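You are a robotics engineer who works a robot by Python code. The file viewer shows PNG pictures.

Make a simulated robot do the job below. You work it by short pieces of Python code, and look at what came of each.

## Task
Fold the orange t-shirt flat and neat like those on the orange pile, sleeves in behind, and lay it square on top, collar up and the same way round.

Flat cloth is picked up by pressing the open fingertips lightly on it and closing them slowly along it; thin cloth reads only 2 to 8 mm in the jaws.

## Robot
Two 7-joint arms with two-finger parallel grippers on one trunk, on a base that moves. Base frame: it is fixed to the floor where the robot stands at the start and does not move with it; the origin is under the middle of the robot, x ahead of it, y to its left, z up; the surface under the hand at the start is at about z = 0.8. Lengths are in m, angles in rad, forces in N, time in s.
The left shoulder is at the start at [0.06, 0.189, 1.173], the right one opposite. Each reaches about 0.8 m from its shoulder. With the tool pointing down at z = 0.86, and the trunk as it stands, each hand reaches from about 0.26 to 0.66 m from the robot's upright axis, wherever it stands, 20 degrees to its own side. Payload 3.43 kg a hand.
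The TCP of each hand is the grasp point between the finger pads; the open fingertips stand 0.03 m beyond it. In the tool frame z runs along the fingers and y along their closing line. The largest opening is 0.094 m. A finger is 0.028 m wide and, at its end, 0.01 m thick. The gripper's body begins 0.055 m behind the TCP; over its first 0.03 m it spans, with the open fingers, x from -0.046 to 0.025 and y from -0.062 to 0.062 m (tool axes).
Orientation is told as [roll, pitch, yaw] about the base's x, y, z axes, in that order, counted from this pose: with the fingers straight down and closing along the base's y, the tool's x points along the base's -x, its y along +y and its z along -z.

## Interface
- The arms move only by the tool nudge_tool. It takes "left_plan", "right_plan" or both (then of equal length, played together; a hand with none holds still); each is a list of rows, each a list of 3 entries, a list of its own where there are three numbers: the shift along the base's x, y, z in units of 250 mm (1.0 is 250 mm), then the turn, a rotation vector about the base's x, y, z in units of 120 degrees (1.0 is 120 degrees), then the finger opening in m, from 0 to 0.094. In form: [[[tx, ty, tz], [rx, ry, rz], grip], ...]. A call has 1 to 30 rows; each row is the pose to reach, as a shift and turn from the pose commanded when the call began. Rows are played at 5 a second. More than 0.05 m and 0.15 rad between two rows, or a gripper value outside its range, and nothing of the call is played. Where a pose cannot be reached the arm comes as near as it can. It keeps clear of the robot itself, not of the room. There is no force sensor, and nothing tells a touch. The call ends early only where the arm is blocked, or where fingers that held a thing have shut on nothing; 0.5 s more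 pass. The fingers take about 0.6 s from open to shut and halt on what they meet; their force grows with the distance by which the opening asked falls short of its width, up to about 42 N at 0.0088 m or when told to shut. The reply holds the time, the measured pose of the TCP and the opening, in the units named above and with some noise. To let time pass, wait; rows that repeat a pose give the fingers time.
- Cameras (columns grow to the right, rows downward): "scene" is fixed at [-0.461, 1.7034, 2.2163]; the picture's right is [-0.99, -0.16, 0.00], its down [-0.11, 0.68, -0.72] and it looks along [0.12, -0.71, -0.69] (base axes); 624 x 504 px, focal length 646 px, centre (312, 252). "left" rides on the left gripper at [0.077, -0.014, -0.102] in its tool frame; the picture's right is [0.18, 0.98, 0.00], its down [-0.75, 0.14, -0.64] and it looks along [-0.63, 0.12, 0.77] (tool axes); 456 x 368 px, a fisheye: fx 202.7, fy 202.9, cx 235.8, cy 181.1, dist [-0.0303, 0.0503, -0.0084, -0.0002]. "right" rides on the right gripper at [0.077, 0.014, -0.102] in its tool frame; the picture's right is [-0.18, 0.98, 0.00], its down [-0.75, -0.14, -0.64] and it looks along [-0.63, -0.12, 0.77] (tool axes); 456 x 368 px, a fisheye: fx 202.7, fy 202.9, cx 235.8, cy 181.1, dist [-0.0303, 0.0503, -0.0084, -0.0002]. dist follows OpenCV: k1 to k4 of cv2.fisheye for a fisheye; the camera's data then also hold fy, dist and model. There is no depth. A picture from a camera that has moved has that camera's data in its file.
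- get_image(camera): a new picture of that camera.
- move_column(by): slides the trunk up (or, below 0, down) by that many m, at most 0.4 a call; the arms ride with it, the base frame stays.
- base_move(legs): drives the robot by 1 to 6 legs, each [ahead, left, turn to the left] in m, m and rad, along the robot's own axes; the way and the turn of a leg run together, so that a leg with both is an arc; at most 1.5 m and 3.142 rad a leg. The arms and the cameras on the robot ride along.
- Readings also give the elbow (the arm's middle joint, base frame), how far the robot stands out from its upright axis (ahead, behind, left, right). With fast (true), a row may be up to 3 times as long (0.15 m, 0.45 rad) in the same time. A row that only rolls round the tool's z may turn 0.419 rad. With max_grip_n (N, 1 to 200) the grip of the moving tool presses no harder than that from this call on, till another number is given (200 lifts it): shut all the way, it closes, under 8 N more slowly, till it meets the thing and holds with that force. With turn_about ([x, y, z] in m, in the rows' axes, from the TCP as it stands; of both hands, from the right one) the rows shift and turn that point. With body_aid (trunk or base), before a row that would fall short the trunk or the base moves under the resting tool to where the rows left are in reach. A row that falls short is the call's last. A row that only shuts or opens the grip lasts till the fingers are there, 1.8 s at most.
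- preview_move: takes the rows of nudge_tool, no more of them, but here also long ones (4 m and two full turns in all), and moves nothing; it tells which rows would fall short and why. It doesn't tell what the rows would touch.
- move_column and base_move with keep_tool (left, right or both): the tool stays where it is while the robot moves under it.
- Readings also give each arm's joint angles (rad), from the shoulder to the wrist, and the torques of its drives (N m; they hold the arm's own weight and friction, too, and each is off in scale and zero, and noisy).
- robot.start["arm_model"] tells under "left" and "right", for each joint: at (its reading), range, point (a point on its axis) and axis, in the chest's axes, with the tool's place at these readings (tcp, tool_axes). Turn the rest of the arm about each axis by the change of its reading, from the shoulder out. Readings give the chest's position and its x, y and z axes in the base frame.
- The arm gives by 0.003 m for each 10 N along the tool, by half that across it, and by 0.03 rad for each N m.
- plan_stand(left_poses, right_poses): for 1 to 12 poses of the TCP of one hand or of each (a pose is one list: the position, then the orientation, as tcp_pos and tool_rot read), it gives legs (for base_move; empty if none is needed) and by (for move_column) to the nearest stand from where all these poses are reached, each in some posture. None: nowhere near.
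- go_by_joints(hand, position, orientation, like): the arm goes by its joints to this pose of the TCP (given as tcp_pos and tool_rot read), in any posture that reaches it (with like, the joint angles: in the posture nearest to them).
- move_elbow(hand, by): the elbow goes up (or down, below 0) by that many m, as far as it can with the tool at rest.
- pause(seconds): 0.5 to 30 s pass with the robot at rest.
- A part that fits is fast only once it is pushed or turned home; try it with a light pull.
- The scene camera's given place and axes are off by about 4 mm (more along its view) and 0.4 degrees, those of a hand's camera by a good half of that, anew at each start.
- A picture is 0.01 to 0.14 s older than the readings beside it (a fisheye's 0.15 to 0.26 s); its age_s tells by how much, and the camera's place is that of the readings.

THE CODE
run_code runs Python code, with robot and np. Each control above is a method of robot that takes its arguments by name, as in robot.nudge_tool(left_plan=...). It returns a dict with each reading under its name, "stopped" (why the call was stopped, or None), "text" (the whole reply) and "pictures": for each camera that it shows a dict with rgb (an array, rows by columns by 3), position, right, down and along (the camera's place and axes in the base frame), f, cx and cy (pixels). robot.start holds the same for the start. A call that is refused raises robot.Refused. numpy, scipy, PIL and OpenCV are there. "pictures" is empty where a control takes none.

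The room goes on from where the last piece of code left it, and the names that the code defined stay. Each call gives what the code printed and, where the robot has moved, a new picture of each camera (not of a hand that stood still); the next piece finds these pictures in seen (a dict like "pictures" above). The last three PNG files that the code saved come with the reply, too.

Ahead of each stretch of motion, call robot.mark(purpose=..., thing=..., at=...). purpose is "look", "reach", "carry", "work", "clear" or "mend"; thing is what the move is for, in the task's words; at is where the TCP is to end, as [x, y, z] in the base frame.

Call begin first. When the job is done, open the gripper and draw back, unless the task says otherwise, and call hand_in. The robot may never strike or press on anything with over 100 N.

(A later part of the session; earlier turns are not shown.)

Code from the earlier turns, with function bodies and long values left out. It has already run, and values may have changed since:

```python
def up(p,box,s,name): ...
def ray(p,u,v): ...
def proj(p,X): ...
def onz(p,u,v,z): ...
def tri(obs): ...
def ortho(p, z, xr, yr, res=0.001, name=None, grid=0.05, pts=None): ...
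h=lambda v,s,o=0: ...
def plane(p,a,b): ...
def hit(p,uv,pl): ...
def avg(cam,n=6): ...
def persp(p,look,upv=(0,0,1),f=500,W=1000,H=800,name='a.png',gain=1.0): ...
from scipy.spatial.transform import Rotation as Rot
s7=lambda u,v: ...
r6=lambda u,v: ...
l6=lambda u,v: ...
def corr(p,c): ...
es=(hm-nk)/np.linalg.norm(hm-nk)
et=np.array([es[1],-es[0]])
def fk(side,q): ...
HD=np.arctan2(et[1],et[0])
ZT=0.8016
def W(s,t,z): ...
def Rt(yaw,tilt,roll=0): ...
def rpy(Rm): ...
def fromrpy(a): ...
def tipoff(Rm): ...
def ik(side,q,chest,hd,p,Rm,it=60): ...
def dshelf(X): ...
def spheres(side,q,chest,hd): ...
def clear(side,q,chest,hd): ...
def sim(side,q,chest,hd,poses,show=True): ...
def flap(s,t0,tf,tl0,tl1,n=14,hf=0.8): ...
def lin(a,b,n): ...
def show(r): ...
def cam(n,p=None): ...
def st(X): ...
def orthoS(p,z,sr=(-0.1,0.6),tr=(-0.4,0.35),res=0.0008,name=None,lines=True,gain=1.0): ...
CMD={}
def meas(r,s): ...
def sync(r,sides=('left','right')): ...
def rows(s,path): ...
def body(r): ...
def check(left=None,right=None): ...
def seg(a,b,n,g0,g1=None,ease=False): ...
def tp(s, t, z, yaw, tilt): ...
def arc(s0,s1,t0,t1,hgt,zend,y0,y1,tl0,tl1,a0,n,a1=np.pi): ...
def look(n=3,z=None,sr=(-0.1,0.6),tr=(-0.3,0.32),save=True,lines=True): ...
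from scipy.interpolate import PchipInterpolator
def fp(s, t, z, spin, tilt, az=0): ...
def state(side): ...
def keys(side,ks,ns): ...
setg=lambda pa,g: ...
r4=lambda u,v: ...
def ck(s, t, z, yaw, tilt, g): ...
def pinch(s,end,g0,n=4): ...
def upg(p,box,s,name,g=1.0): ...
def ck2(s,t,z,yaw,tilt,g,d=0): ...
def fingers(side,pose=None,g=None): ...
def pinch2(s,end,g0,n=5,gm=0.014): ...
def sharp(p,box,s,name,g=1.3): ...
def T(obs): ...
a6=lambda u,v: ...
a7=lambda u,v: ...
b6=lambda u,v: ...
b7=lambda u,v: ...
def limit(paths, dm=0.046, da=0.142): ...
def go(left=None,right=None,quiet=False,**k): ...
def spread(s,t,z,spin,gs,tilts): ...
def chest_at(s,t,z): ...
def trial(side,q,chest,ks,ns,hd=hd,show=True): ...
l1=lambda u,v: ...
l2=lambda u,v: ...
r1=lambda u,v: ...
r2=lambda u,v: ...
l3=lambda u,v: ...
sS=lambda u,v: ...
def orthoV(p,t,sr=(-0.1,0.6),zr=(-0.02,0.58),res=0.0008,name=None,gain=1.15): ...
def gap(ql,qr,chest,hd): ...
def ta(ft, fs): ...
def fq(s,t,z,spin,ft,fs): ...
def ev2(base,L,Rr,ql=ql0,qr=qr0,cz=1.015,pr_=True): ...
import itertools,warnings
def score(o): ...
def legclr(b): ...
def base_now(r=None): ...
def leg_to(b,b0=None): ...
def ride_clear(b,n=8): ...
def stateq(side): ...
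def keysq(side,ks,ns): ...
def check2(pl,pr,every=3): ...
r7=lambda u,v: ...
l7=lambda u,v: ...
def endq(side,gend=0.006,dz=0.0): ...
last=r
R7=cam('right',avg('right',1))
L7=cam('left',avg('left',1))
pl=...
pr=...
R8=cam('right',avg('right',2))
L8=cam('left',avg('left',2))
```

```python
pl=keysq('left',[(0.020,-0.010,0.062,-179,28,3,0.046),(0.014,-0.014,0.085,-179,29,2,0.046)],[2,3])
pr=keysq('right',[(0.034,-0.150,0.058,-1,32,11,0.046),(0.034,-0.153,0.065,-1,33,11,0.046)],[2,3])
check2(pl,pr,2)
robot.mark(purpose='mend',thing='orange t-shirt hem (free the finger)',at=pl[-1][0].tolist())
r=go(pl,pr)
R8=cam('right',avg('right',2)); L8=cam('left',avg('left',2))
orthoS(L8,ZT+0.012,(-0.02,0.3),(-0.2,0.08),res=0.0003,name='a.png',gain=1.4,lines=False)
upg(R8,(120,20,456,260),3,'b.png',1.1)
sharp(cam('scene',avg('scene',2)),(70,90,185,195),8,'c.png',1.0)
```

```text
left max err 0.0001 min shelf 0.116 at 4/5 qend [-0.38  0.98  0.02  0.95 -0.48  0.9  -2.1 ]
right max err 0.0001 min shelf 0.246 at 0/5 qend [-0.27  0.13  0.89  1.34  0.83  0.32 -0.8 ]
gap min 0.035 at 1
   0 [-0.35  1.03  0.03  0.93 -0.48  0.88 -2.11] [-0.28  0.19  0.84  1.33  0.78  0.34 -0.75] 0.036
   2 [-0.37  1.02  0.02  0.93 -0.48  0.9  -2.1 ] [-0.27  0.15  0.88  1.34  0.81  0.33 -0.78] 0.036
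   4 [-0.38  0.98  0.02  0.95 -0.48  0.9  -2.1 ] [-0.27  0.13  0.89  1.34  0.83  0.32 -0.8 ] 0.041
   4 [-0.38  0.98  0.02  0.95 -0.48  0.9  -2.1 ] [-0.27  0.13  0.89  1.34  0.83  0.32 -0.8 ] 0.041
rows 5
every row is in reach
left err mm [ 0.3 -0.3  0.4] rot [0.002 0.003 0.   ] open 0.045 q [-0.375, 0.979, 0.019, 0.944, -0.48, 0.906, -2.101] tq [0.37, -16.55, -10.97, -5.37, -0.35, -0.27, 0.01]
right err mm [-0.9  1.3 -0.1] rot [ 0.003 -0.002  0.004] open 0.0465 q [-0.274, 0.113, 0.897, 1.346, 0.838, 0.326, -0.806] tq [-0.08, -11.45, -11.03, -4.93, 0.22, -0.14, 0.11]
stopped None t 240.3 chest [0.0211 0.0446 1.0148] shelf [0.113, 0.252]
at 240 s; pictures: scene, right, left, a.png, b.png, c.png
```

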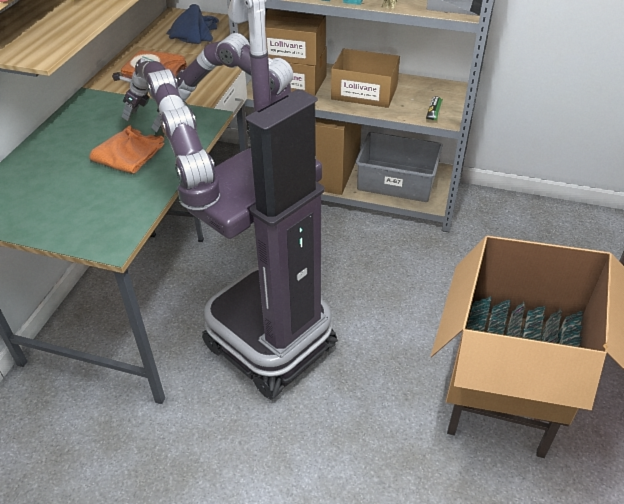

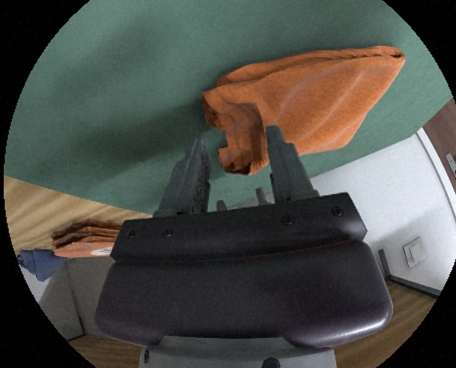

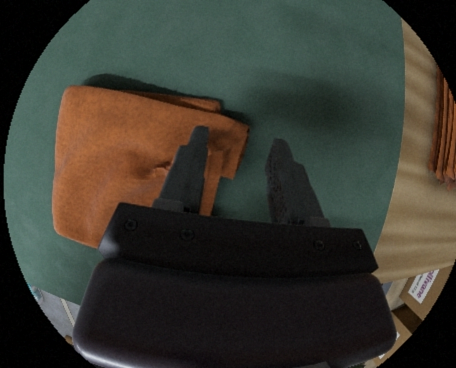

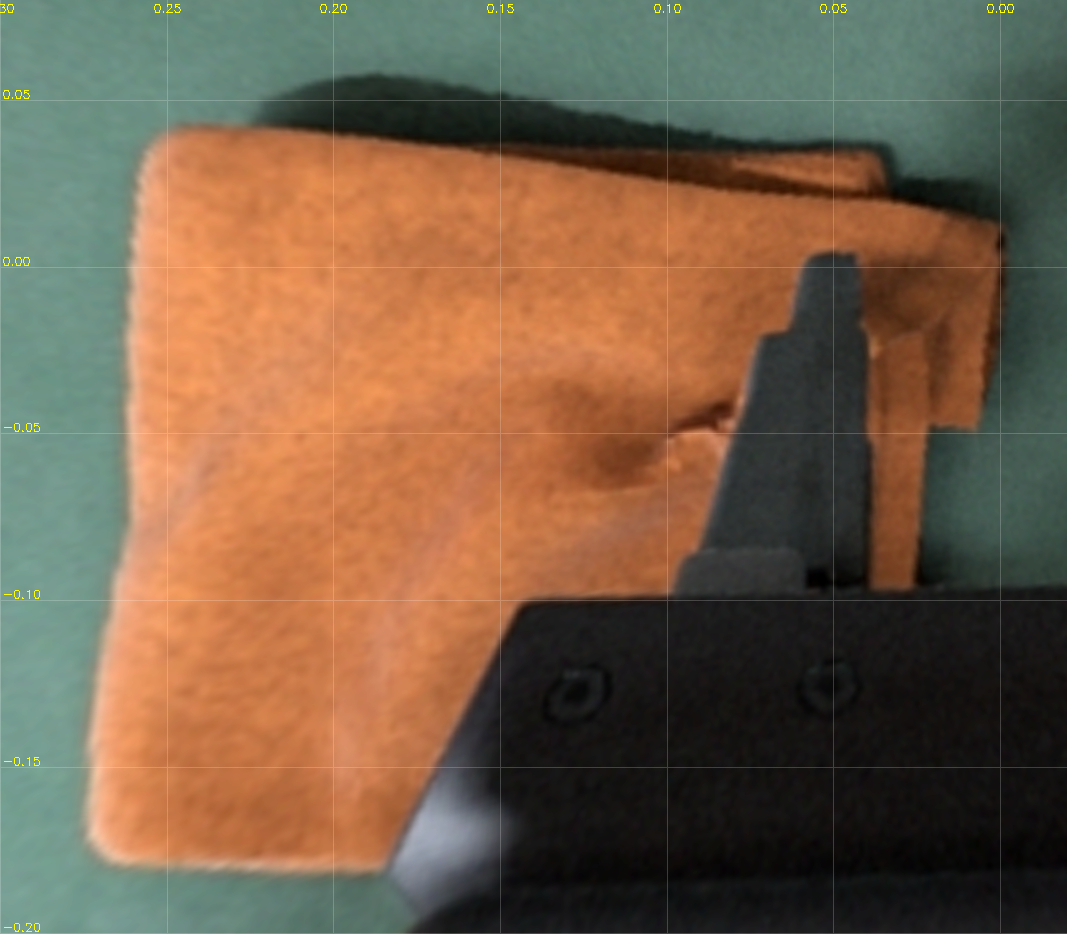

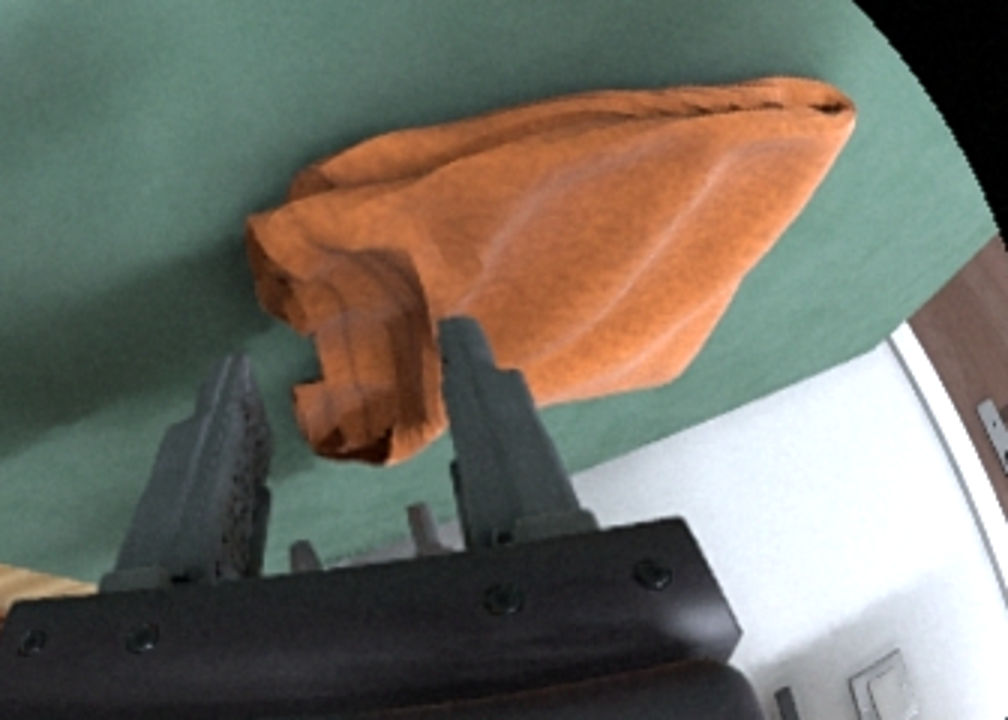

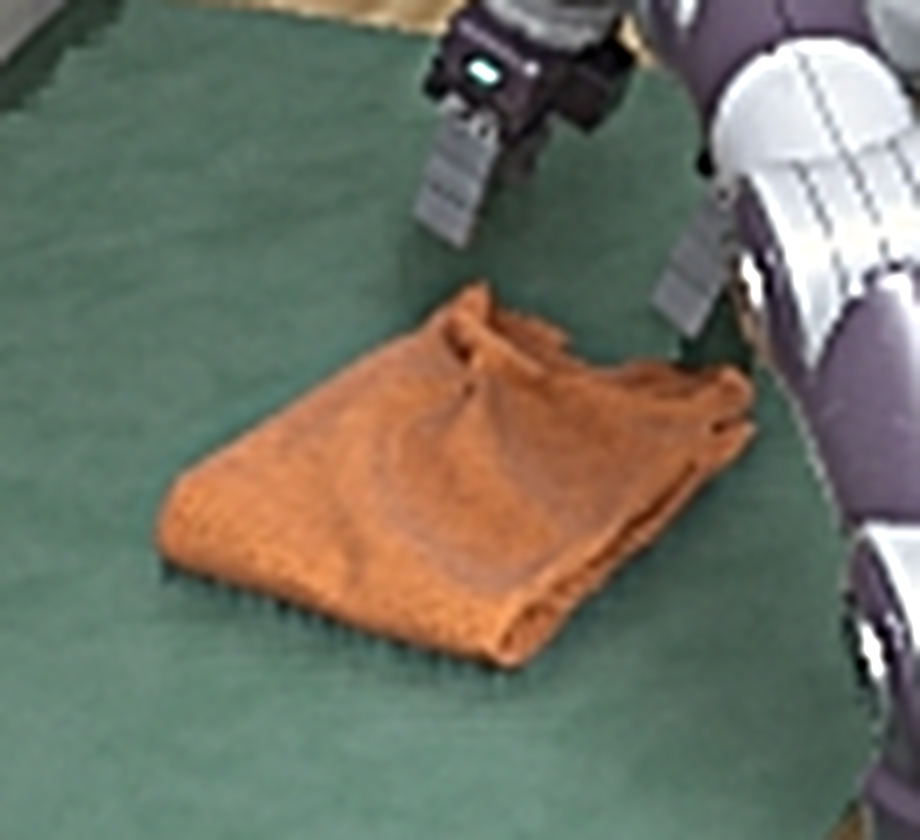

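```python
ql,qr=np.array(last['left_joint angles']),np.array(last['right_joint angles'])
def legclr2(b,leg=(-0.225,-0.295)):
    a=np.radians(b[2]); f=np.array([np.sin(a),np.cos(a)]); l=np.array([np.cos(a),-np.sin(a)]); d=np.array(leg)-b[:2]
    return np.hypot(max(abs(d@f)-0.23,0),max(abs(d@l)-0.23,0))-0.02
res=[]
for sb,tb,hb,fl,fr in itertools.product((-0.05,0.03,0.11),(-0.56,-0.62),(-24,-36),(8,14),(20,28)):
    if legclr2((sb,tb,hb))<0.05: continue
    o=ev2((sb,tb,hb),(0.062,-0.008,0.015,-181,fl,19),(0.064,-0.138,0.01,-1,fr,19),ql,qr,pr_=False)
    o2=ev2((sb,tb,hb),(0.03,-0.008,0.015,-181,fl,8),(0.032,-0.138,0.01,-1,fr,8),o[0],o[1],pr_=False)
    res.append((min(score(o),score(o2)),(sb,tb,hb,fl,fr),o,o2))
res.sort(key=lambda x:-x[0])
for s_,k,o,o2 in res[:10]: print(round(s_,2),k,o[0].round(2),o[1].round(2),np.round(o[4:],3),'|',o2[0][5].round(2),o2[1][4:6].round(2),round(o2[4],3),round(legclr2(k[:3]),3))
sharp(cam('scene',avg('scene',6)),(110,40,200,100),10,'a.png',1.0)
sharp(R8,(40,210,130,275),10,'b.png',1.1)
```

```text
0.76 (0.03, -0.62, -36, 14, 20) [ 0.24  0.59  0.29  1.59 -0.67  0.67 -2.29] [-0.94  0.74  0.36  1.2   0.45  0.44  0.01] [0.04  0.095 0.229] | 0.54 [0.03 0.48] 0.038 0.163
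0.72 (0.11, -0.62, -36, 14, 20) [ 0.08  0.7   0.23  1.44 -0.58  0.81 -2.24] [-0.78  0.62  0.52  1.2   0.59  0.47 -0.26] [0.037 0.101 0.229] | 0.67 [0.17 0.46] 0.037 0.21
0.68 (0.03, -0.62, -36, 8, 20) [ 0.26  0.66  0.24  1.51 -0.52  0.79 -2.44] [-0.94  0.74  0.36  1.2   0.45  0.44  0.01] [0.038 0.083 0.229] | 0.68 [0.03 0.48] 0.036 0.163
0.66 (0.11, -0.56, -36, 8, 20) [ 0.04  0.61  0.27  1.58 -0.49  0.83 -2.23] [-0.8   0.36  0.72  1.38  0.75  0.37 -0.42] [0.056 0.067 0.228] | 0.68 [0.22 0.3 ] 0.056 0.161
0.66 (0.11, -0.56, -36, 14, 20) [ 0.01  0.54  0.31  1.65 -0.64  0.73 -2.08] [-0.8   0.36  0.72  1.38  0.75  0.37 -0.42] [0.044 0.08  0.228] | 0.57 [0.22 0.3 ] 0.044 0.161
0.63 (0.03, -0.56, -36, 8, 20) [ 0.21  0.49  0.32  1.73 -0.58  0.69 -2.29] [-0.98  0.52  0.5   1.43  0.62  0.3  -0.13] [0.044 0.061 0.228] | 0.57 [-0.01  0.31] 0.04 0.114
0.63 (0.03, -0.56, -36, 14, 20) [ 0.18  0.42  0.38  1.8  -0.77  0.6  -2.1 ] [-0.98  0.52  0.5   1.43  0.62  0.3  -0.13] [0.044 0.074 0.228] | 0.44 [-0.01  0.31] 0.04 0.114
0.56 (0.03, -0.62, -24, 14, 20) [-0.    0.71  0.23  1.43 -0.59  0.76 -2.34] [-0.78  0.6   0.45  1.35  0.53  0.34 -0.03] [0.033 0.106 0.229] | 0.64 [-0.01  0.38] 0.032 0.151
0.54 (0.03, -0.62, -24, 8, 20) [ 0.01  0.79  0.17  1.34 -0.47  0.9  -2.47] [-0.78  0.6   0.45  1.35  0.53  0.34 -0.03] [0.037 0.095 0.229] | 0.79 [-0.01  0.38] 0.036 0.151
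0.4 (0.11, -0.62, -24, 14, 20) [-0.15  0.85  0.15  1.25 -0.52  0.92 -2.3 ] [-0.6   0.46  0.64  1.33  0.68  0.39 -0.33] [0.029 0.114 0.229] | 0.78 [0.17 0.35] 0.029 0.183
at 240 s; pictures: a.png, b.png
```

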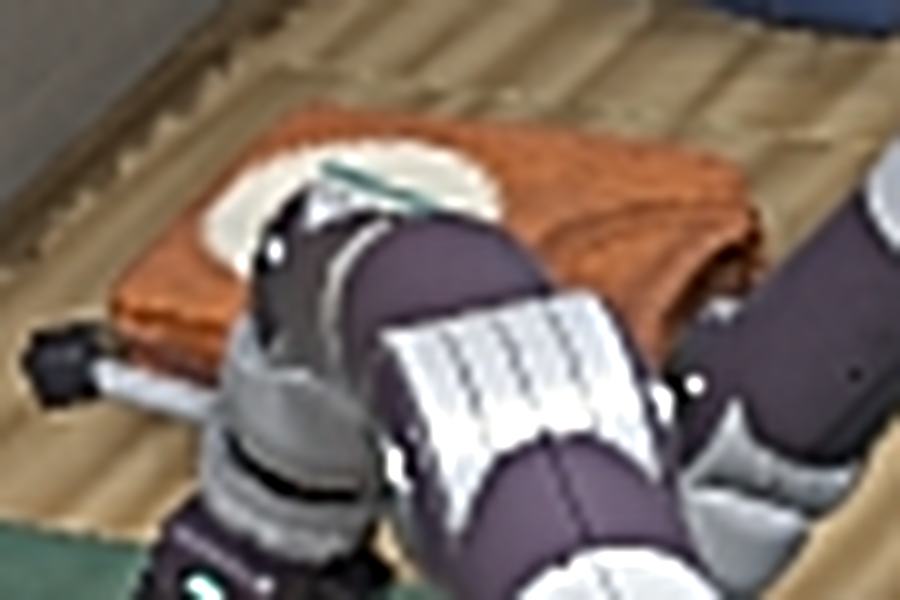

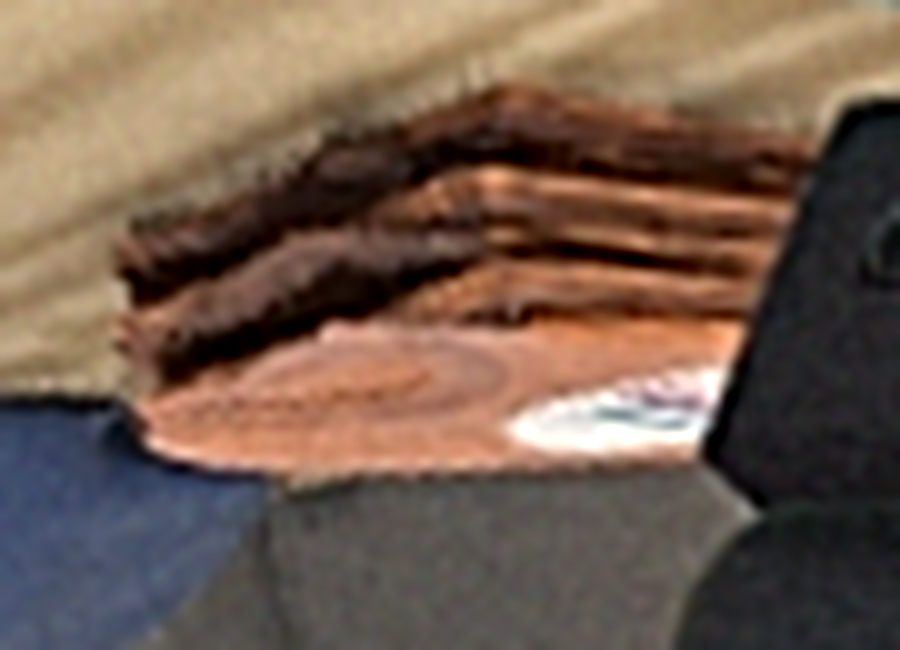

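```python
def pq(C,psi,fs,side,ft,half=0.065,dl=0.0):
    # C: midpoint of the two fingertips (base frame); psi: turn of the packet from the shirt frame; fs: lean about the hands' line
    Rz=Rot.from_euler('z',np.radians(psi)).as_matrix(); Q=Rz@fq(0,0,0,-181 if side=='left' else -1,ft,fs)[1]
    X=np.array(C)+Rz@np.r_[et,0]*(half if side=='left' else -half)
    return (X-0.03*Q[:,2],Q)
def runp(K,ns,base,cz,ql,qr,show=True):
    K=np.array(K,float); Tt=np.r_[0,np.cumsum(ns)]; V=PchipInterpolator(Tt,K)(np.arange(0,Tt[-1]+1))
    c=np.r_[base[:2],cz]; hh=base[2]
    a=sim('left',ql,c,hh,[pq(v[:3],v[3],v[4],'left',v[5]) for v in V],False); b=sim('right',qr,c,hh,[pq(v[:3],v[3],v[4],'right',v[6]) for v in V],False)
    g=[gap(x[0],y[0],c,hh) for x,y in zip(a,b)]
    if show:
        for i in Tt: print('  ',V[i].round(2).tolist(),a[i][0].round(2),b[i][0].round(2),'e %.3f %.3f sh %.3f %.3f g %.3f'%(a[i][1],b[i][1],a[i][2],b[i][2],g[i]))
    m=(max(x[1] for x in a),max(x[1] for x in b),min(x[2] for x in a),min(x[2] for x in b),min(g))
    if show: print('   max err %.3f %.3f min shelf %.3f %.3f gap %.3f'%m)
    return a[-1][0],b[-1][0],m
B2=(0.07,-0.60,-30); bw=lambda b:np.r_[W(b[0],b[1],0)[:2],HD+np.radians(b[2])]
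o=ev2(B2,(0.064,-0.008,0.015,-181,10,18),(0.064,-0.138,0.015,-1,22,18),ql,qr)
K=[(*W(0.064,-0.073,ZT+0.015),0,18,10,22),(*W(0.09,-0.10,ZT+0.11),5,5,10,22),(*W(0.06,-0.18,ZT+0.24),25,-20,10,22),(*W(-0.08,-0.17,ZT+0.30),62,-55,8,18)]
q1,q2,m=runp(K,[5,6,8],bw(B2),1.015,o[0],o[1])
hp=np.radians(-8); eu_=np.array([np.cos(hp),np.sin(hp)]); PF=np.array([0.781,-0.785]); PS=90+np.degrees(hp-HD)
P=lambda u,z:(*(PF+u*eu_),z)
for bx,by,bh,cz in ((0.02,-0.62,-12,1.015),(0.06,-0.62,-12,1.12)):
    print('pile stand',bx,by,bh,cz)
    b2=bw(B2); b3=np.array([bx,by,np.radians(bh)]); Rr=Rot.from_euler('z',b3[2]-b2[2]).as_matrix()
    C0=Rr@(np.array(K[-1][:3])-np.r_[b2[:2],0])+np.r_[b3[:2],cz-1.015]
    K2=[(*C0,62+np.degrees(b3[2]-b2[2]),-55,8,18),(*P(-0.12,1.10),PS,-66,6,16),(*P(-0.01,1.07),PS,-72,6,16),(*P(-0.11,0.965),PS,-66,6,16),(*P(-0.20,0.868),PS,-60,6,16)]
    runp(K2,[6,5,5,5],b3,cz,q1,q2)
```

```text
(0.07, -0.6, -30) (-181, 10, 18) (-1, 22, 18) 
    L [ 0.04  0.68  0.23  1.47 -0.5   0.81 -2.34] R [-0.8   0.5   0.54  1.39  0.61  0.31 -0.19] err 0.000 0.000 gap 0.051 shelf 0.087 0.232
   [0.55, -0.24, 0.82, 0.0, 18.0, 10.0, 22.0] [ 0.04  0.68  0.23  1.47 -0.5   0.81 -2.34] [-0.8   0.5   0.54  1.39  0.61  0.31 -0.19] e 0.000 0.000 sh 0.087 0.232 g 0.051
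   [0.53, -0.21, 0.91, 5.0, 5.0, 10.0, 22.0] [ 0.19  0.36  0.18  1.69 -0.21  0.79 -2.6 ] [-0.96  0.43  0.27  1.51 -0.1   0.55  0.45] e 0.000 0.000 sh 0.043 0.188 g 0.040
   [0.45, -0.22, 1.04, 25.0, -20.0, 10.0, 22.0] [ 0.29 -0.14  0.1   2.    0.21  0.83 -2.58] [-1.09  0.07  0.18  1.71 -0.49  0.87  0.34] e 0.000 0.000 sh 0.042 0.207 g 0.039
   [0.43, -0.36, 1.1, 62.0, -55.0, 8.0, 18.0] [-0.38 -0.29  0.08  2.26 -1.19  0.51 -0.19] [-0.55 -0.25  0.24  2.08 -0.96  0.14 -0.31] e 0.000 0.000 sh 0.141 0.207 g 0.051
   max err 0.000 0.000 min shelf 0.027 0.188 gap 0.033
pile stand 0.02 -0.62 -12 1.015
   [0.48, -0.63, 1.1, 90.13, -55.0, 8.0, 18.0] [-0.38 -0.29  0.08  2.26 -1.19  0.51 -0.19] [-0.55 -0.25  0.24  2.08 -0.96  0.14 -0.31] e 0.000 0.000 sh 0.093 0.103 g 0.051
   [0.66, -0.77, 1.1, 92.13, -66.0, 6.0, 16.0] [-0.43  0.38  0.13  1.54 -1.52  0.55  0.16] [-0.08  0.46 -0.15  1.78 -1.19 -0.29 -0.37] e 0.000 0.000 sh 0.011 0.112 g 0.052
   [0.77, -0.78, 1.07, 92.13, -72.0, 6.0, 16.0] [-0.33  0.76  0.08  1.13 -1.63  0.49  0.19] [-0.08  0.86 -0.18  1.33 -1.16 -0.29 -0.41] e 0.000 0.000 sh 0.020 0.131 g 0.052
   [0.67, -0.77, 0.96, 92.13, -66.0, 6.0, 16.0] [-0.42  0.47  0.43  1.47 -2.03  0.62  0.75] [-0.08  0.63  0.04  1.8  -0.53 -0.55 -1.08] e 0.000 0.000 sh 0.112 0.194 g 0.052
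   [0.58, -0.76, 0.87, 92.13, -60.0, 6.0, 16.0] [-0.52  0.39  0.65  1.66 -2.16  0.75  1.06] [-0.09  0.59  0.22  2.05 -0.37 -0.81 -1.28] e 0.000 0.000 sh 0.178 0.227 g 0.052
   max err 0.000 0.000 min shelf 0.004 0.072 gap 0.051
pile stand 0.06 -0.62 -12 1.12
   [0.52, -0.63, 1.21, 90.13, -55.0, 8.0, 18.0] [-0.38 -0.29  0.08  2.26 -1.19  0.51 -0.19] [-0.55 -0.25  0.24  2.08 -0.96  0.14 -0.31] e 0.000 0.000 sh 0.049 0.058 g 0.051
   [0.66, -0.77, 1.1, 92.13, -66.0, 6.0, 16.0] [-0.49  0.3   0.44  1.64 -1.97  0.67  0.74] [-0.07  0.22  0.48  1.74 -0.59 -0.52 -1.03] e 0.000 0.000 sh 0.011 0.112 g 0.052
   [0.77, -0.78, 1.07, 92.13, -72.0, 6.0, 16.0] [-0.38  0.67  0.38  1.24 -2.11  0.63  0.78] [-0.07  0.63  0.4   1.31 -0.58 -0.52 -1.03] e 0.000 0.000 sh -0.003 0.131 g 0.052
   [0.67, -0.77, 0.96, 92.13, -66.0, 6.0, 16.0] [-0.48  0.55  0.63  1.48 -2.25  0.8   1.1 ] [-0.07  0.51  0.65  1.58 -0.4  -0.79 -1.26] e 0.000 0.000 sh 0.081 0.175 g 0.052
   [0.58, -0.76, 0.87, 92.13, -60.0, 6.0, 16.0] [-0.6   0.6   0.8   1.56 -2.27  0.93  1.33] [-0.07  0.56  0.84  1.69 -0.33 -1.02 -1.38] e 0.000 0.000 sh 0.131 0.194 g 0.052
   max err 0.000 0.000 min shelf -0.027 0.047 gap 0.051
at 240 s; pictures: none, as the robot has not moved
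```

```python
b0=base_now(); q1,q2=ql.copy(),qr.copy()
for k in np.linspace(0,1,13)[1:]:
    bb=b0+(np.array(B2)-b0)*k; c=W(bb[0],bb[1],1.015); hh=HD+np.radians(bb[2])
    q1,e1=ik('left',q1,c,hh,*CMD['left']); q2,e2=ik('right',q2,c,hh,*CMD['right'])
    if round(k*12)%2==0: print(bb.round(3),q1.round(2),q2.round(2),round(e1,4),round(e2,4),round(gap(q1,q2,c,hh),3),round(clear('left',q1,c,hh),3))
```

```text
[  0.221  -0.638 -24.683] [-0.33  0.84  0.09  1.12 -0.52  0.8  -2.05] [-0.36  0.12  0.87  1.38  0.82  0.28 -0.74] 0.0 0.0 0.045 0.116
[  0.191  -0.63  -25.746] [-0.28  0.71  0.16  1.28 -0.57  0.7  -2.02] [-0.45  0.12  0.84  1.44  0.79  0.22 -0.65] 0.0 0.0 0.047 0.116
[  0.161  -0.623 -26.81 ] [-0.22  0.6   0.21  1.42 -0.61  0.62 -1.99] [-0.55  0.15  0.77  1.5   0.75  0.17 -0.55] 0.0 0.0 0.047 0.115
[  0.13   -0.615 -27.873] [-0.16  0.5   0.26  1.54 -0.66  0.54 -1.96] [-0.65  0.21  0.65  1.59  0.69  0.11 -0.43] 0.0 0.0001 0.047 0.114
[  0.1    -0.608 -28.937] [-0.09  0.41  0.3   1.65 -0.71  0.47 -1.94] [-0.75  0.34  0.43  1.74  0.6   0.05 -0.27] 0.0 0.0001 0.047 0.112
[  0.07  -0.6  -30.  ] [-0.02  0.32  0.34  1.75 -0.77  0.41 -1.93] [-0.84  0.68 -0.21  2.09  0.91 -0.02 -0.53] 0.0 0.0002 0.047 0.111
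at 240 s; pictures: none, as the robot has not moved
```

```python
B2=(0.10,-0.62,-35); q1,q2=ql.copy(),qr.copy()
for k in np.linspace(0,1,13)[1:]:
    bb=b0+(np.array(B2)-b0)*k; c=W(bb[0],bb[1],1.015); hh=HD+np.radians(bb[2])
    q1,e1=ik('left',q1,c,hh,*CMD['left']); q2,e2=ik('right',q2,c,hh,*CMD['right'])
    if round(k*12)%4==0: print(bb.round(3),q1.round(2),q2.round(2),round(e1,4),round(e2,4),round(gap(q1,q2,c,hh),3),round(clear('left',q1,c,hh),3))
o=ev2(B2,(0.064,-0.008,0.015,-181,11,18),(0.064,-0.138,0.015,-1,21,18),q1,q2)
K=[(*W(0.064,-0.073,ZT+0.015),0,18,11,21),(*W(0.085,-0.105,ZT+0.11),5,5,11,21),(*W(0.05,-0.185,ZT+0.23),25,-20,11,21),(*W(-0.10,-0.17,ZT+0.28),58,-62,8,18)]
q1,q2,m=runp(K,[5,6,8],bw(B2),1.015,o[0],o[1]); print(legclr2(B2))
```

```text
[  0.201  -0.637 -27.413] [-0.26  0.74  0.14  1.25 -0.56  0.72 -2.03] [-0.45  0.17  0.81  1.39  0.77  0.25 -0.65] 0.0 0.0 0.047 0.116
[  0.15   -0.629 -31.206] [-0.12  0.54  0.24  1.49 -0.64  0.57 -1.98] [-0.64  0.26  0.66  1.48  0.65  0.18 -0.44] 0.0 0.0 0.047 0.115
[  0.1   -0.62 -35.  ] [ 0.04  0.37  0.32  1.69 -0.73  0.44 -1.95] [-0.82  0.43  0.4   1.61  0.4   0.12 -0.1 ] 0.0 0.0002 0.047 0.112
(0.1, -0.62, -35) (-181, 11, 18) (-1, 21, 18) 
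    L [ 0.1   0.74  0.18  1.44 -0.51  0.83 -2.33] R [-0.79  0.64  0.42  1.3   0.57  0.42 -0.22] err 0.000 0.000 gap 0.046 shelf 0.094 0.228
   [0.55, -0.24, 0.82, 0.0, 18.0, 11.0, 21.0] [ 0.1   0.74  0.18  1.44 -0.51  0.83 -2.33] [-0.79  0.64  0.42  1.3   0.57  0.42 -0.22] e 0.000 0.000 sh 0.094 0.228 g 0.046
   [0.52, -0.21, 0.91, 5.0, 5.0, 11.0, 21.0] [ 0.23  0.4   0.14  1.68 -0.23  0.8  -2.54] [-0.93  0.48  0.26  1.42 -0.    0.61  0.27] e 0.000 0.000 sh 0.049 0.189 g 0.035
   [0.44, -0.23, 1.03, 25.0, -20.0, 11.0, 21.0] [ 0.28 -0.09  0.09  2.02  0.16  0.75 -2.45] [-1.02  0.1   0.21  1.67 -0.44  0.81  0.18] e 0.000 0.000 sh 0.054 0.214 g 0.043
   [0.43, -0.38, 1.08, 58.0, -62.0, 8.0, 18.0] [-0.32 -0.28  0.3   2.2  -1.76  0.48  0.39] [-0.52 -0.29  0.56  1.91 -2.49  0.17  1.16] e 0.000 0.000 sh 0.153 0.224 g 0.051
   max err 0.000 0.000 min shelf 0.038 0.189 gap 0.032
0.2026367562080123
at 240 s; pictures: none, as the robot has not moved
```

```python
robot.mark(purpose='reach',thing='folded orange t-shirt, collar end',at=fq(0.064,-0.138,0.012,-1,21,18)[0].tolist())
r=robot.base_move(legs=[leg_to(B2)],keep_tool='both'); last=r; sync(r); print(r['stopped'],base_now(),stateq('left').round(3),stateq('right').round(3),r['left_joint angles'],r['right_joint angles'])
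pl=keysq('left',[(0.030,-0.008,0.055,-181,12,9,0.078)],[5])
pr=keysq('right',[(0.034,-0.139,0.05,-1,22,9,0.074)],[5])
check2(pl,pr,2)
r=go(pl,pr)
R9=cam('right',avg('right',4)); L9=cam('left',avg('left',4))
upg(L9,(60,40,360,230),4,'a.png',1.4)
upg(R9,(130,20,430,230),4,'b.png',1.1)
sharp(cam('scene',avg('scene',4)),(70,90,185,195),8,'c.png',1.0)
```

```text
None [  0.09336319  -0.61799985 -34.79178405] [ 1.70000e-02 -1.20000e-02  8.50000e-02 -1.79133e+02  2.88080e+01
  1.57300e+00  4.60000e-02] [ 0.037 -0.152  0.064 -1.184 32.945 11.136  0.046] [0.056, 0.354, 0.328, 1.696, -0.716, 0.433, -1.97] [-0.836, 0.443, 0.351, 1.649, 0.365, 0.099, -0.049]
left max err 0.0000 min shelf 0.073 at 4/5 qend [ 0.1   0.64  0.15  1.47 -0.34  0.8  -2.44]
right max err 0.0000 min shelf 0.203 at 4/5 qend [-0.81  0.65  0.18  1.48  0.17  0.43  0.11]
gap min 0.043 at 4
   0 [ 0.07  0.42  0.27  1.67 -0.6   0.49 -2.11] [-0.83  0.5   0.28  1.64  0.29  0.16  0.01] 0.05
   2 [ 0.09  0.53  0.2   1.58 -0.43  0.63 -2.31] [-0.82  0.58  0.22  1.57  0.21  0.29  0.08] 0.049
   4 [ 0.1   0.64  0.15  1.47 -0.34  0.8  -2.44] [-0.81  0.65  0.18  1.48  0.17  0.43  0.11] 0.043
   4 [ 0.1   0.64  0.15  1.47 -0.34  0.8  -2.44] [-0.81  0.65  0.18  1.48  0.17  0.43  0.11] 0.043
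rows 5
every row is in reach
left err mm [-0.6 -0.6  0.6] rot [-0.     0.    -0.003] open 0.078 q [0.101, 0.627, 0.159, 1.477, -0.337, 0.796, -2.443] tq [-0.12, -14.16, -9.22, -4.15, -0.23, -0.03, 0.07]
right err mm [-0.4 -0.5  0. ] rot [-0.002  0.003  0.001] open 0.0745 q [-0.81, 0.634, 0.197, 1.477, 0.157, 0.431, 0.117] tq [-0.16, -15.73, -10.31, -4.58, 0.13, -0.43, 0.09]
stopped None t 246.1 chest [ 0.0221 -0.1064  1.015 ] shelf [0.073, 0.203]
at 246 s; pictures: scene, right, left, a.png, b.png, c.png
```

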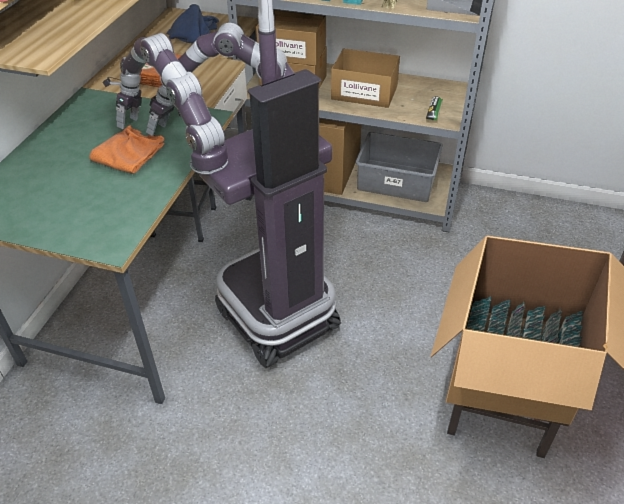

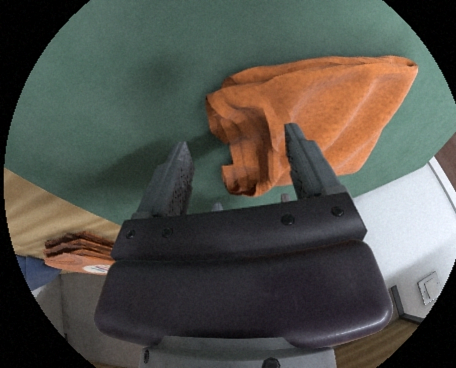

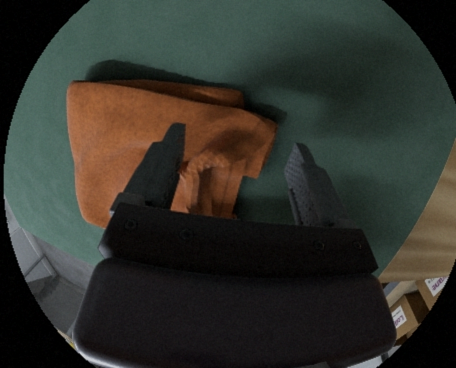

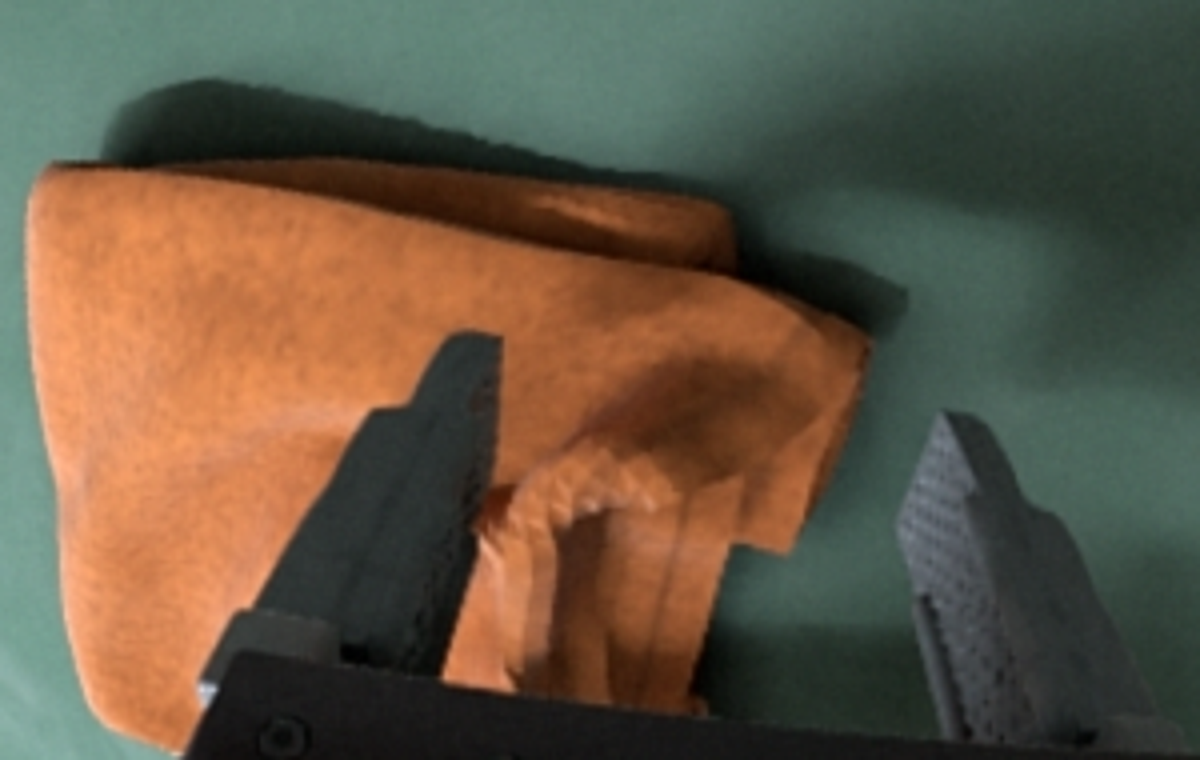

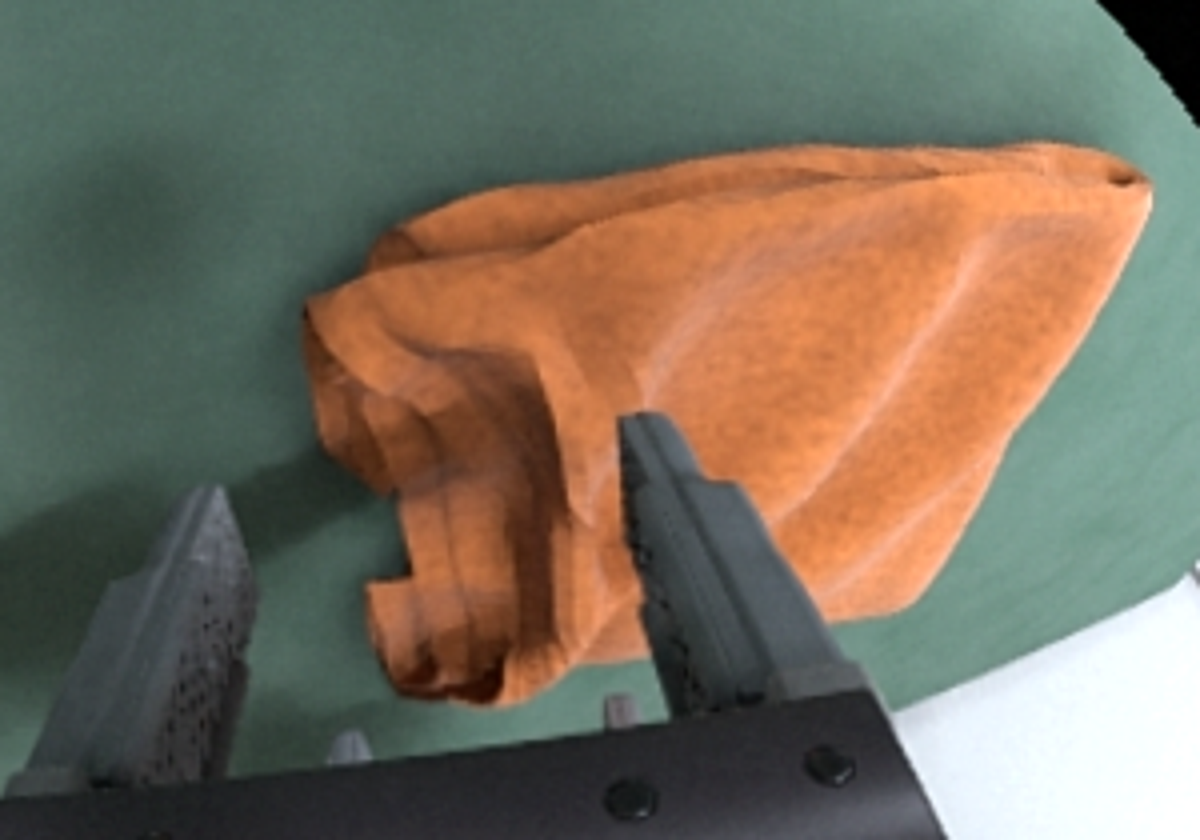

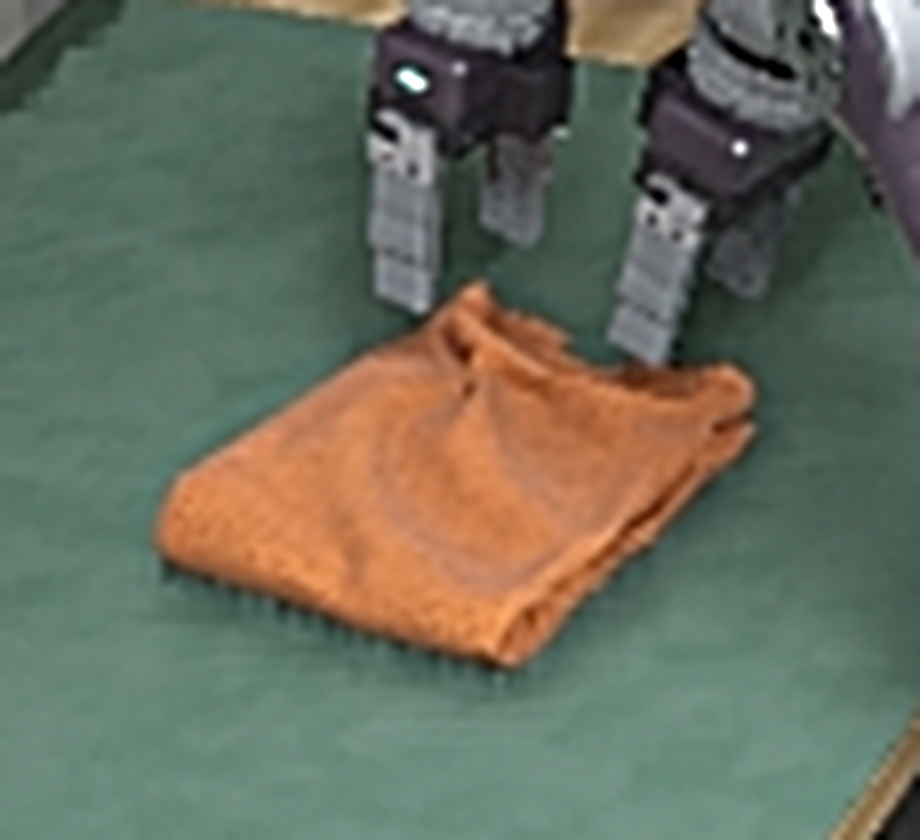

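```python
S9=cam('scene',avg('scene',4))
l9=lambda u,v:(L9,h(u,4,60),h(v,4,40)); r9=lambda u,v:(R9,h(u,4,130),h(v,4,20)); s9=lambda u,v:(S9,h(u,8,70),h(v,8,90))
print('far flap corner',T([l9(790,553),r9(365,580)]))
print('far flap/back hem',T([l9(733,543),r9(412,577)]))
print('far hem fold',T([l9(872,345),r9(400,692)]))
print('near hem corner',T([r9(303,305),s9(748,375)]))
print('near shoulder',T([r9(385,237),s9(752,430)]))
print('near fold corner',T([r9(1150,185),s9(510,665)]),T([r9(1150,185),l9(100,720)]))
print('far fold top',T([r9(915,603),l9(40,185)]),T([r9(915,603),s9(178,488)]))
print('ridge',T([r9(585,525),l9(510,680)]),T([r9(560,660),l9(530,520)]))
orthoS(L9,ZT+0.025,(-0.03,0.15),(-0.13,0.06),res=0.0002,name='a.png',gain=1.4,lines=False)
orthoS(R9,ZT+0.015,(-0.03,0.15),(-0.2,-0.01),res=0.0002,name='b.png',gain=1.1,lines=False);
```

```text
far flap corner ([0.006, -0.0529], np.float64(0.0024), [[-0.1, -0.0], [-0.0, 0.0]])
far flap/back hem ([0.021, -0.0517], np.float64(0.0058), [[0.3, 0.1], [0.3, -0.1]])
far hem fold ([0.0001, 0.0082], np.float64(0.0135), [[-1.5, -0.4], [-0.9, 0.4]])
near hem corner ([0.0212, -0.1649], np.float64(0.0173), [[2.5, 5.0], [1.1, 0.6]])
near shoulder ([0.0405, -0.1704], np.float64(0.0025), [[0.0, 0.0], [0.0, -0.0]])
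near fold corner ([0.2539, -0.165], np.float64(0.0169), [[-0.7, -3.8], [-1.0, -0.8]]) ([0.2473, -0.1656], np.float64(0.0269), [[2.3, 1.0], [1.5, -0.7]])
far fold top ([0.2223, 0.0312], np.float64(0.0359), [[0.7, 0.4], [1.3, -0.2]]) ([0.2153, 0.023], np.float64(0.0392), [[-0.0, 0.7], [0.2, 0.3]])
ridge ([0.0707, -0.0903], np.float64(0.0325), [[1.1, -0.0], [1.1, 0.1]]) ([0.0612, -0.0375], np.float64(0.0429), [[3.5, -0.1], [4.9, 0.5]])
at 246 s; pictures: a.png, b.png
```

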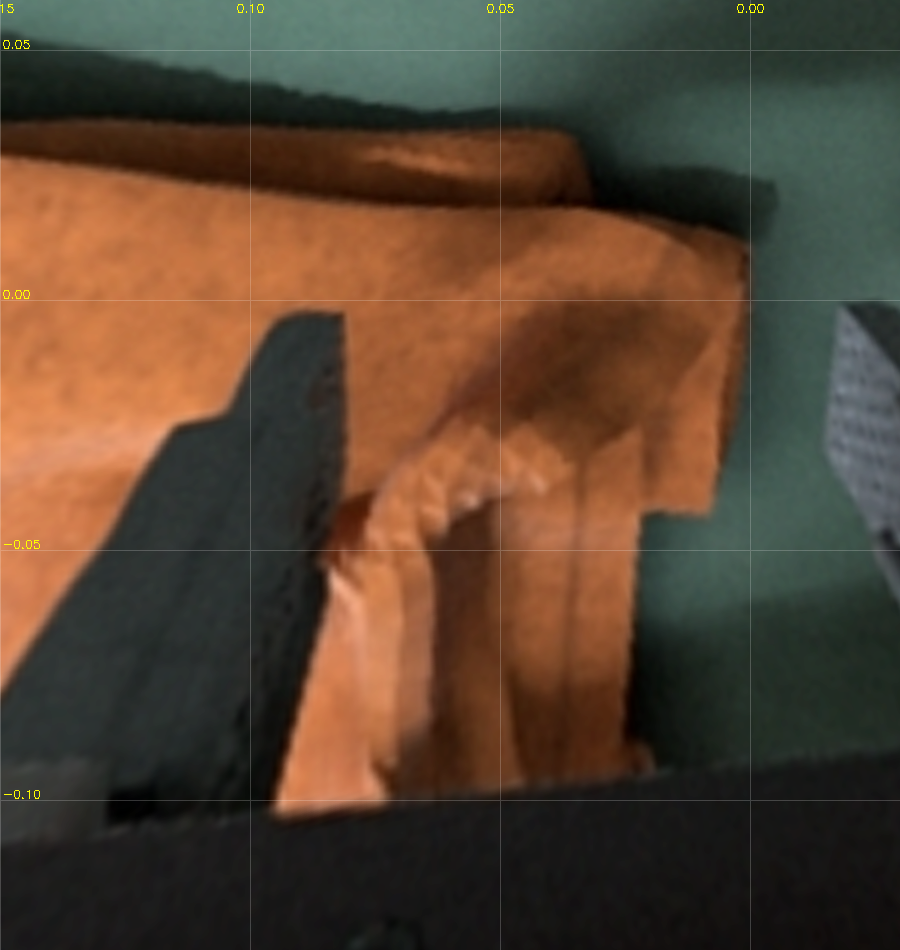

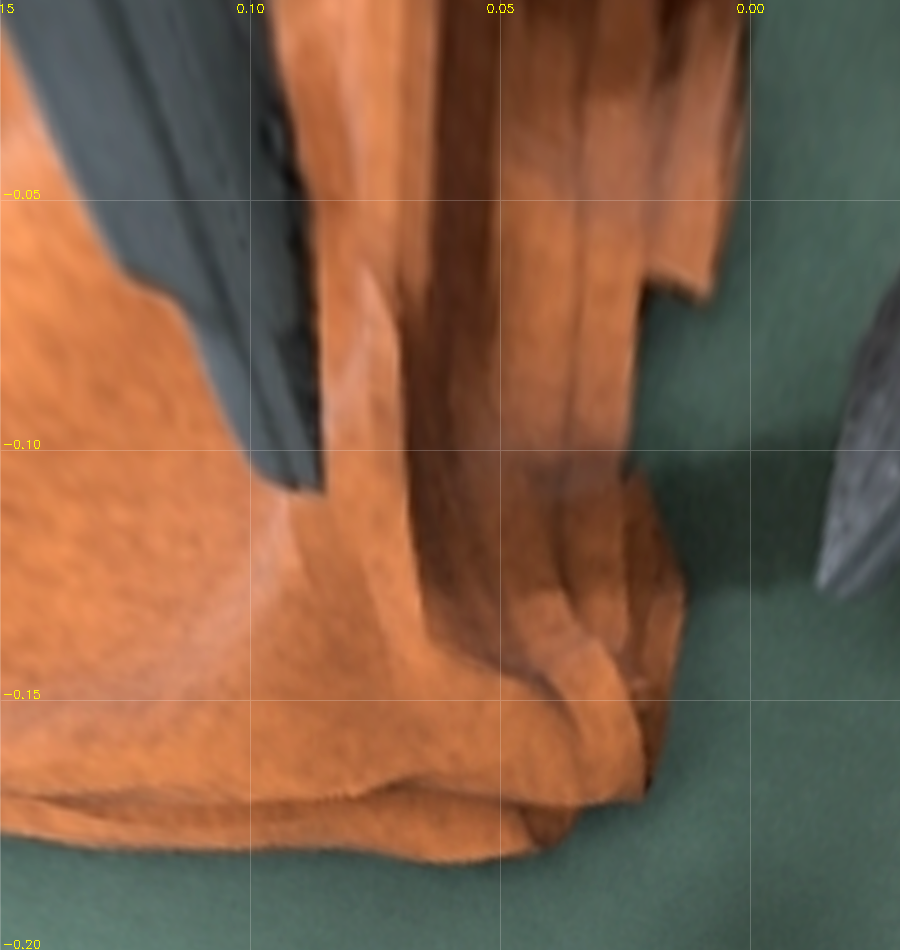

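```python
ZTAB={'left':0.0045,'right':-0.002}; SPN={'left':-181,'right':-1}
def scoop(side,s_in,t,g,fs,ft,dz):
    # inner (+s) finger's pad face at s_in; the lowest corner of the outer finger dz above the table
    p,Q=fq(0,t,0,SPN[side],ft,fs); c=p+0.03*Q[:,2]; y=Q[:,1]*np.sign(Q[:2,1]@es)
    low=min((c-y*(g/2+0.01)+Q[:,0]*k)[2] for k in (-0.014,0.014))
    d=np.r_[es,0]*(s_in-st(c+y*g/2)[0])+[0,0,ZT+ZTAB[side]+dz-low]
    return (p+d,Q,float(g))
def inner_z(side,pose):
    p,Q,g=pose; c=p+0.03*Q[:,2]; y=Q[:,1]*np.sign(Q[:2,1]@es); return min((c+y*g/2+Q[:,0]*k)[2] for k in (-0.014,0.014))-ZT-ZTAB[side]
TL,TR=-0.008,-0.139
pl=[scoop('left',*a) for a in [(0.058,TL,0.07,12,12,0.028),(0.047,TL,0.064,14,12,0.016),(0.043,TL,0.062,14.5,12,0.005),(0.046,TL,0.062,14.5,12,0.0015),(0.055,TL,0.062,14,12,0.001),(0.063,TL,0.062,13,12,0.001),(0.065,TL,0.062,11,12,-0.001)]]
pr=[scoop('right',*a) for a in [(0.069,TR,0.072,10,22,0.028),(0.068,TR,0.070,10,22,0.02),(0.067,TR,0.068,10,22,0.013),(0.067,TR,0.066,10,22,0.008),(0.067,TR,0.064,10,22,0.004),(0.067,TR,0.063,10,22,0.001),(0.067,TR,0.062,10,22,-0.001)]]
print([round(inner_z('left',p),4) for p in pl],[round(inner_z('right',p),4) for p in pr])
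check2(pl,pr,6)
r=go(pl,pr)
R10=cam('right',avg('right',2)); L10=cam('left',avg('left',2))
upg(L10,(40,40,360,260),3,'a.png',1.4)
upg(R10,(130,20,450,240),3,'b.png',1.1)
sharp(cam('scene',avg('scene',2)),(70,90,185,195),8,'c.png',1.0)
```

```text
[np.float64(0.0449), np.float64(0.0342), np.float64(0.0233), np.float64(0.0198), np.float64(0.0187), np.float64(0.0174), np.float64(0.013)] [np.float64(0.0428), np.float64(0.0344), np.float64(0.027), np.float64(0.0217), np.float64(0.0173), np.float64(0.0141), np.float64(0.012)]
left max err 0.0002 min shelf 0.081 at 0/7 qend [ 0.1   0.7   0.2   1.46 -0.41  0.73 -2.37]
right max err 0.0001 min shelf 0.211 at 0/7 qend [-0.81  0.7   0.24  1.46  0.26  0.34  0.02]
gap min 0.030 at 2
   0 [ 0.07  0.68  0.16  1.43 -0.39  0.83 -2.38] [-0.8   0.65  0.21  1.47  0.23  0.4   0.05] 0.042
   6 [ 0.1   0.7   0.2   1.46 -0.41  0.73 -2.37] [-0.81  0.7   0.24  1.46  0.26  0.34  0.02] 0.049
   6 [ 0.1   0.7   0.2   1.46 -0.41  0.73 -2.37] [-0.81  0.7   0.24  1.46  0.26  0.34  0.02] 0.049
rows 7
every row is in reach
left err mm [-1.4 -0.4  0.8] rot [ 0.002 -0.    -0.002] open 0.061 q [0.093, 0.689, 0.201, 1.466, -0.412, 0.735, -2.363] tq [-0.11, -13.83, -9.5, -4.28, -0.24, 0.15, 0.08]
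right err mm [-0.5 -0.1  0.4] rot [ 0.003 -0.001  0.001] open 0.0635 q [-0.808, 0.689, 0.248, 1.466, 0.265, 0.333, 0.016] tq [-0.02, -15.13, -10.32, -4.7, 0.18, -0.4, 0.06]
stopped None t 248.0 chest [ 0.022  -0.1064  1.015 ] shelf [0.092, 0.231]
at 248 s; pictures: scene, right, left, a.png, b.png, c.png
```

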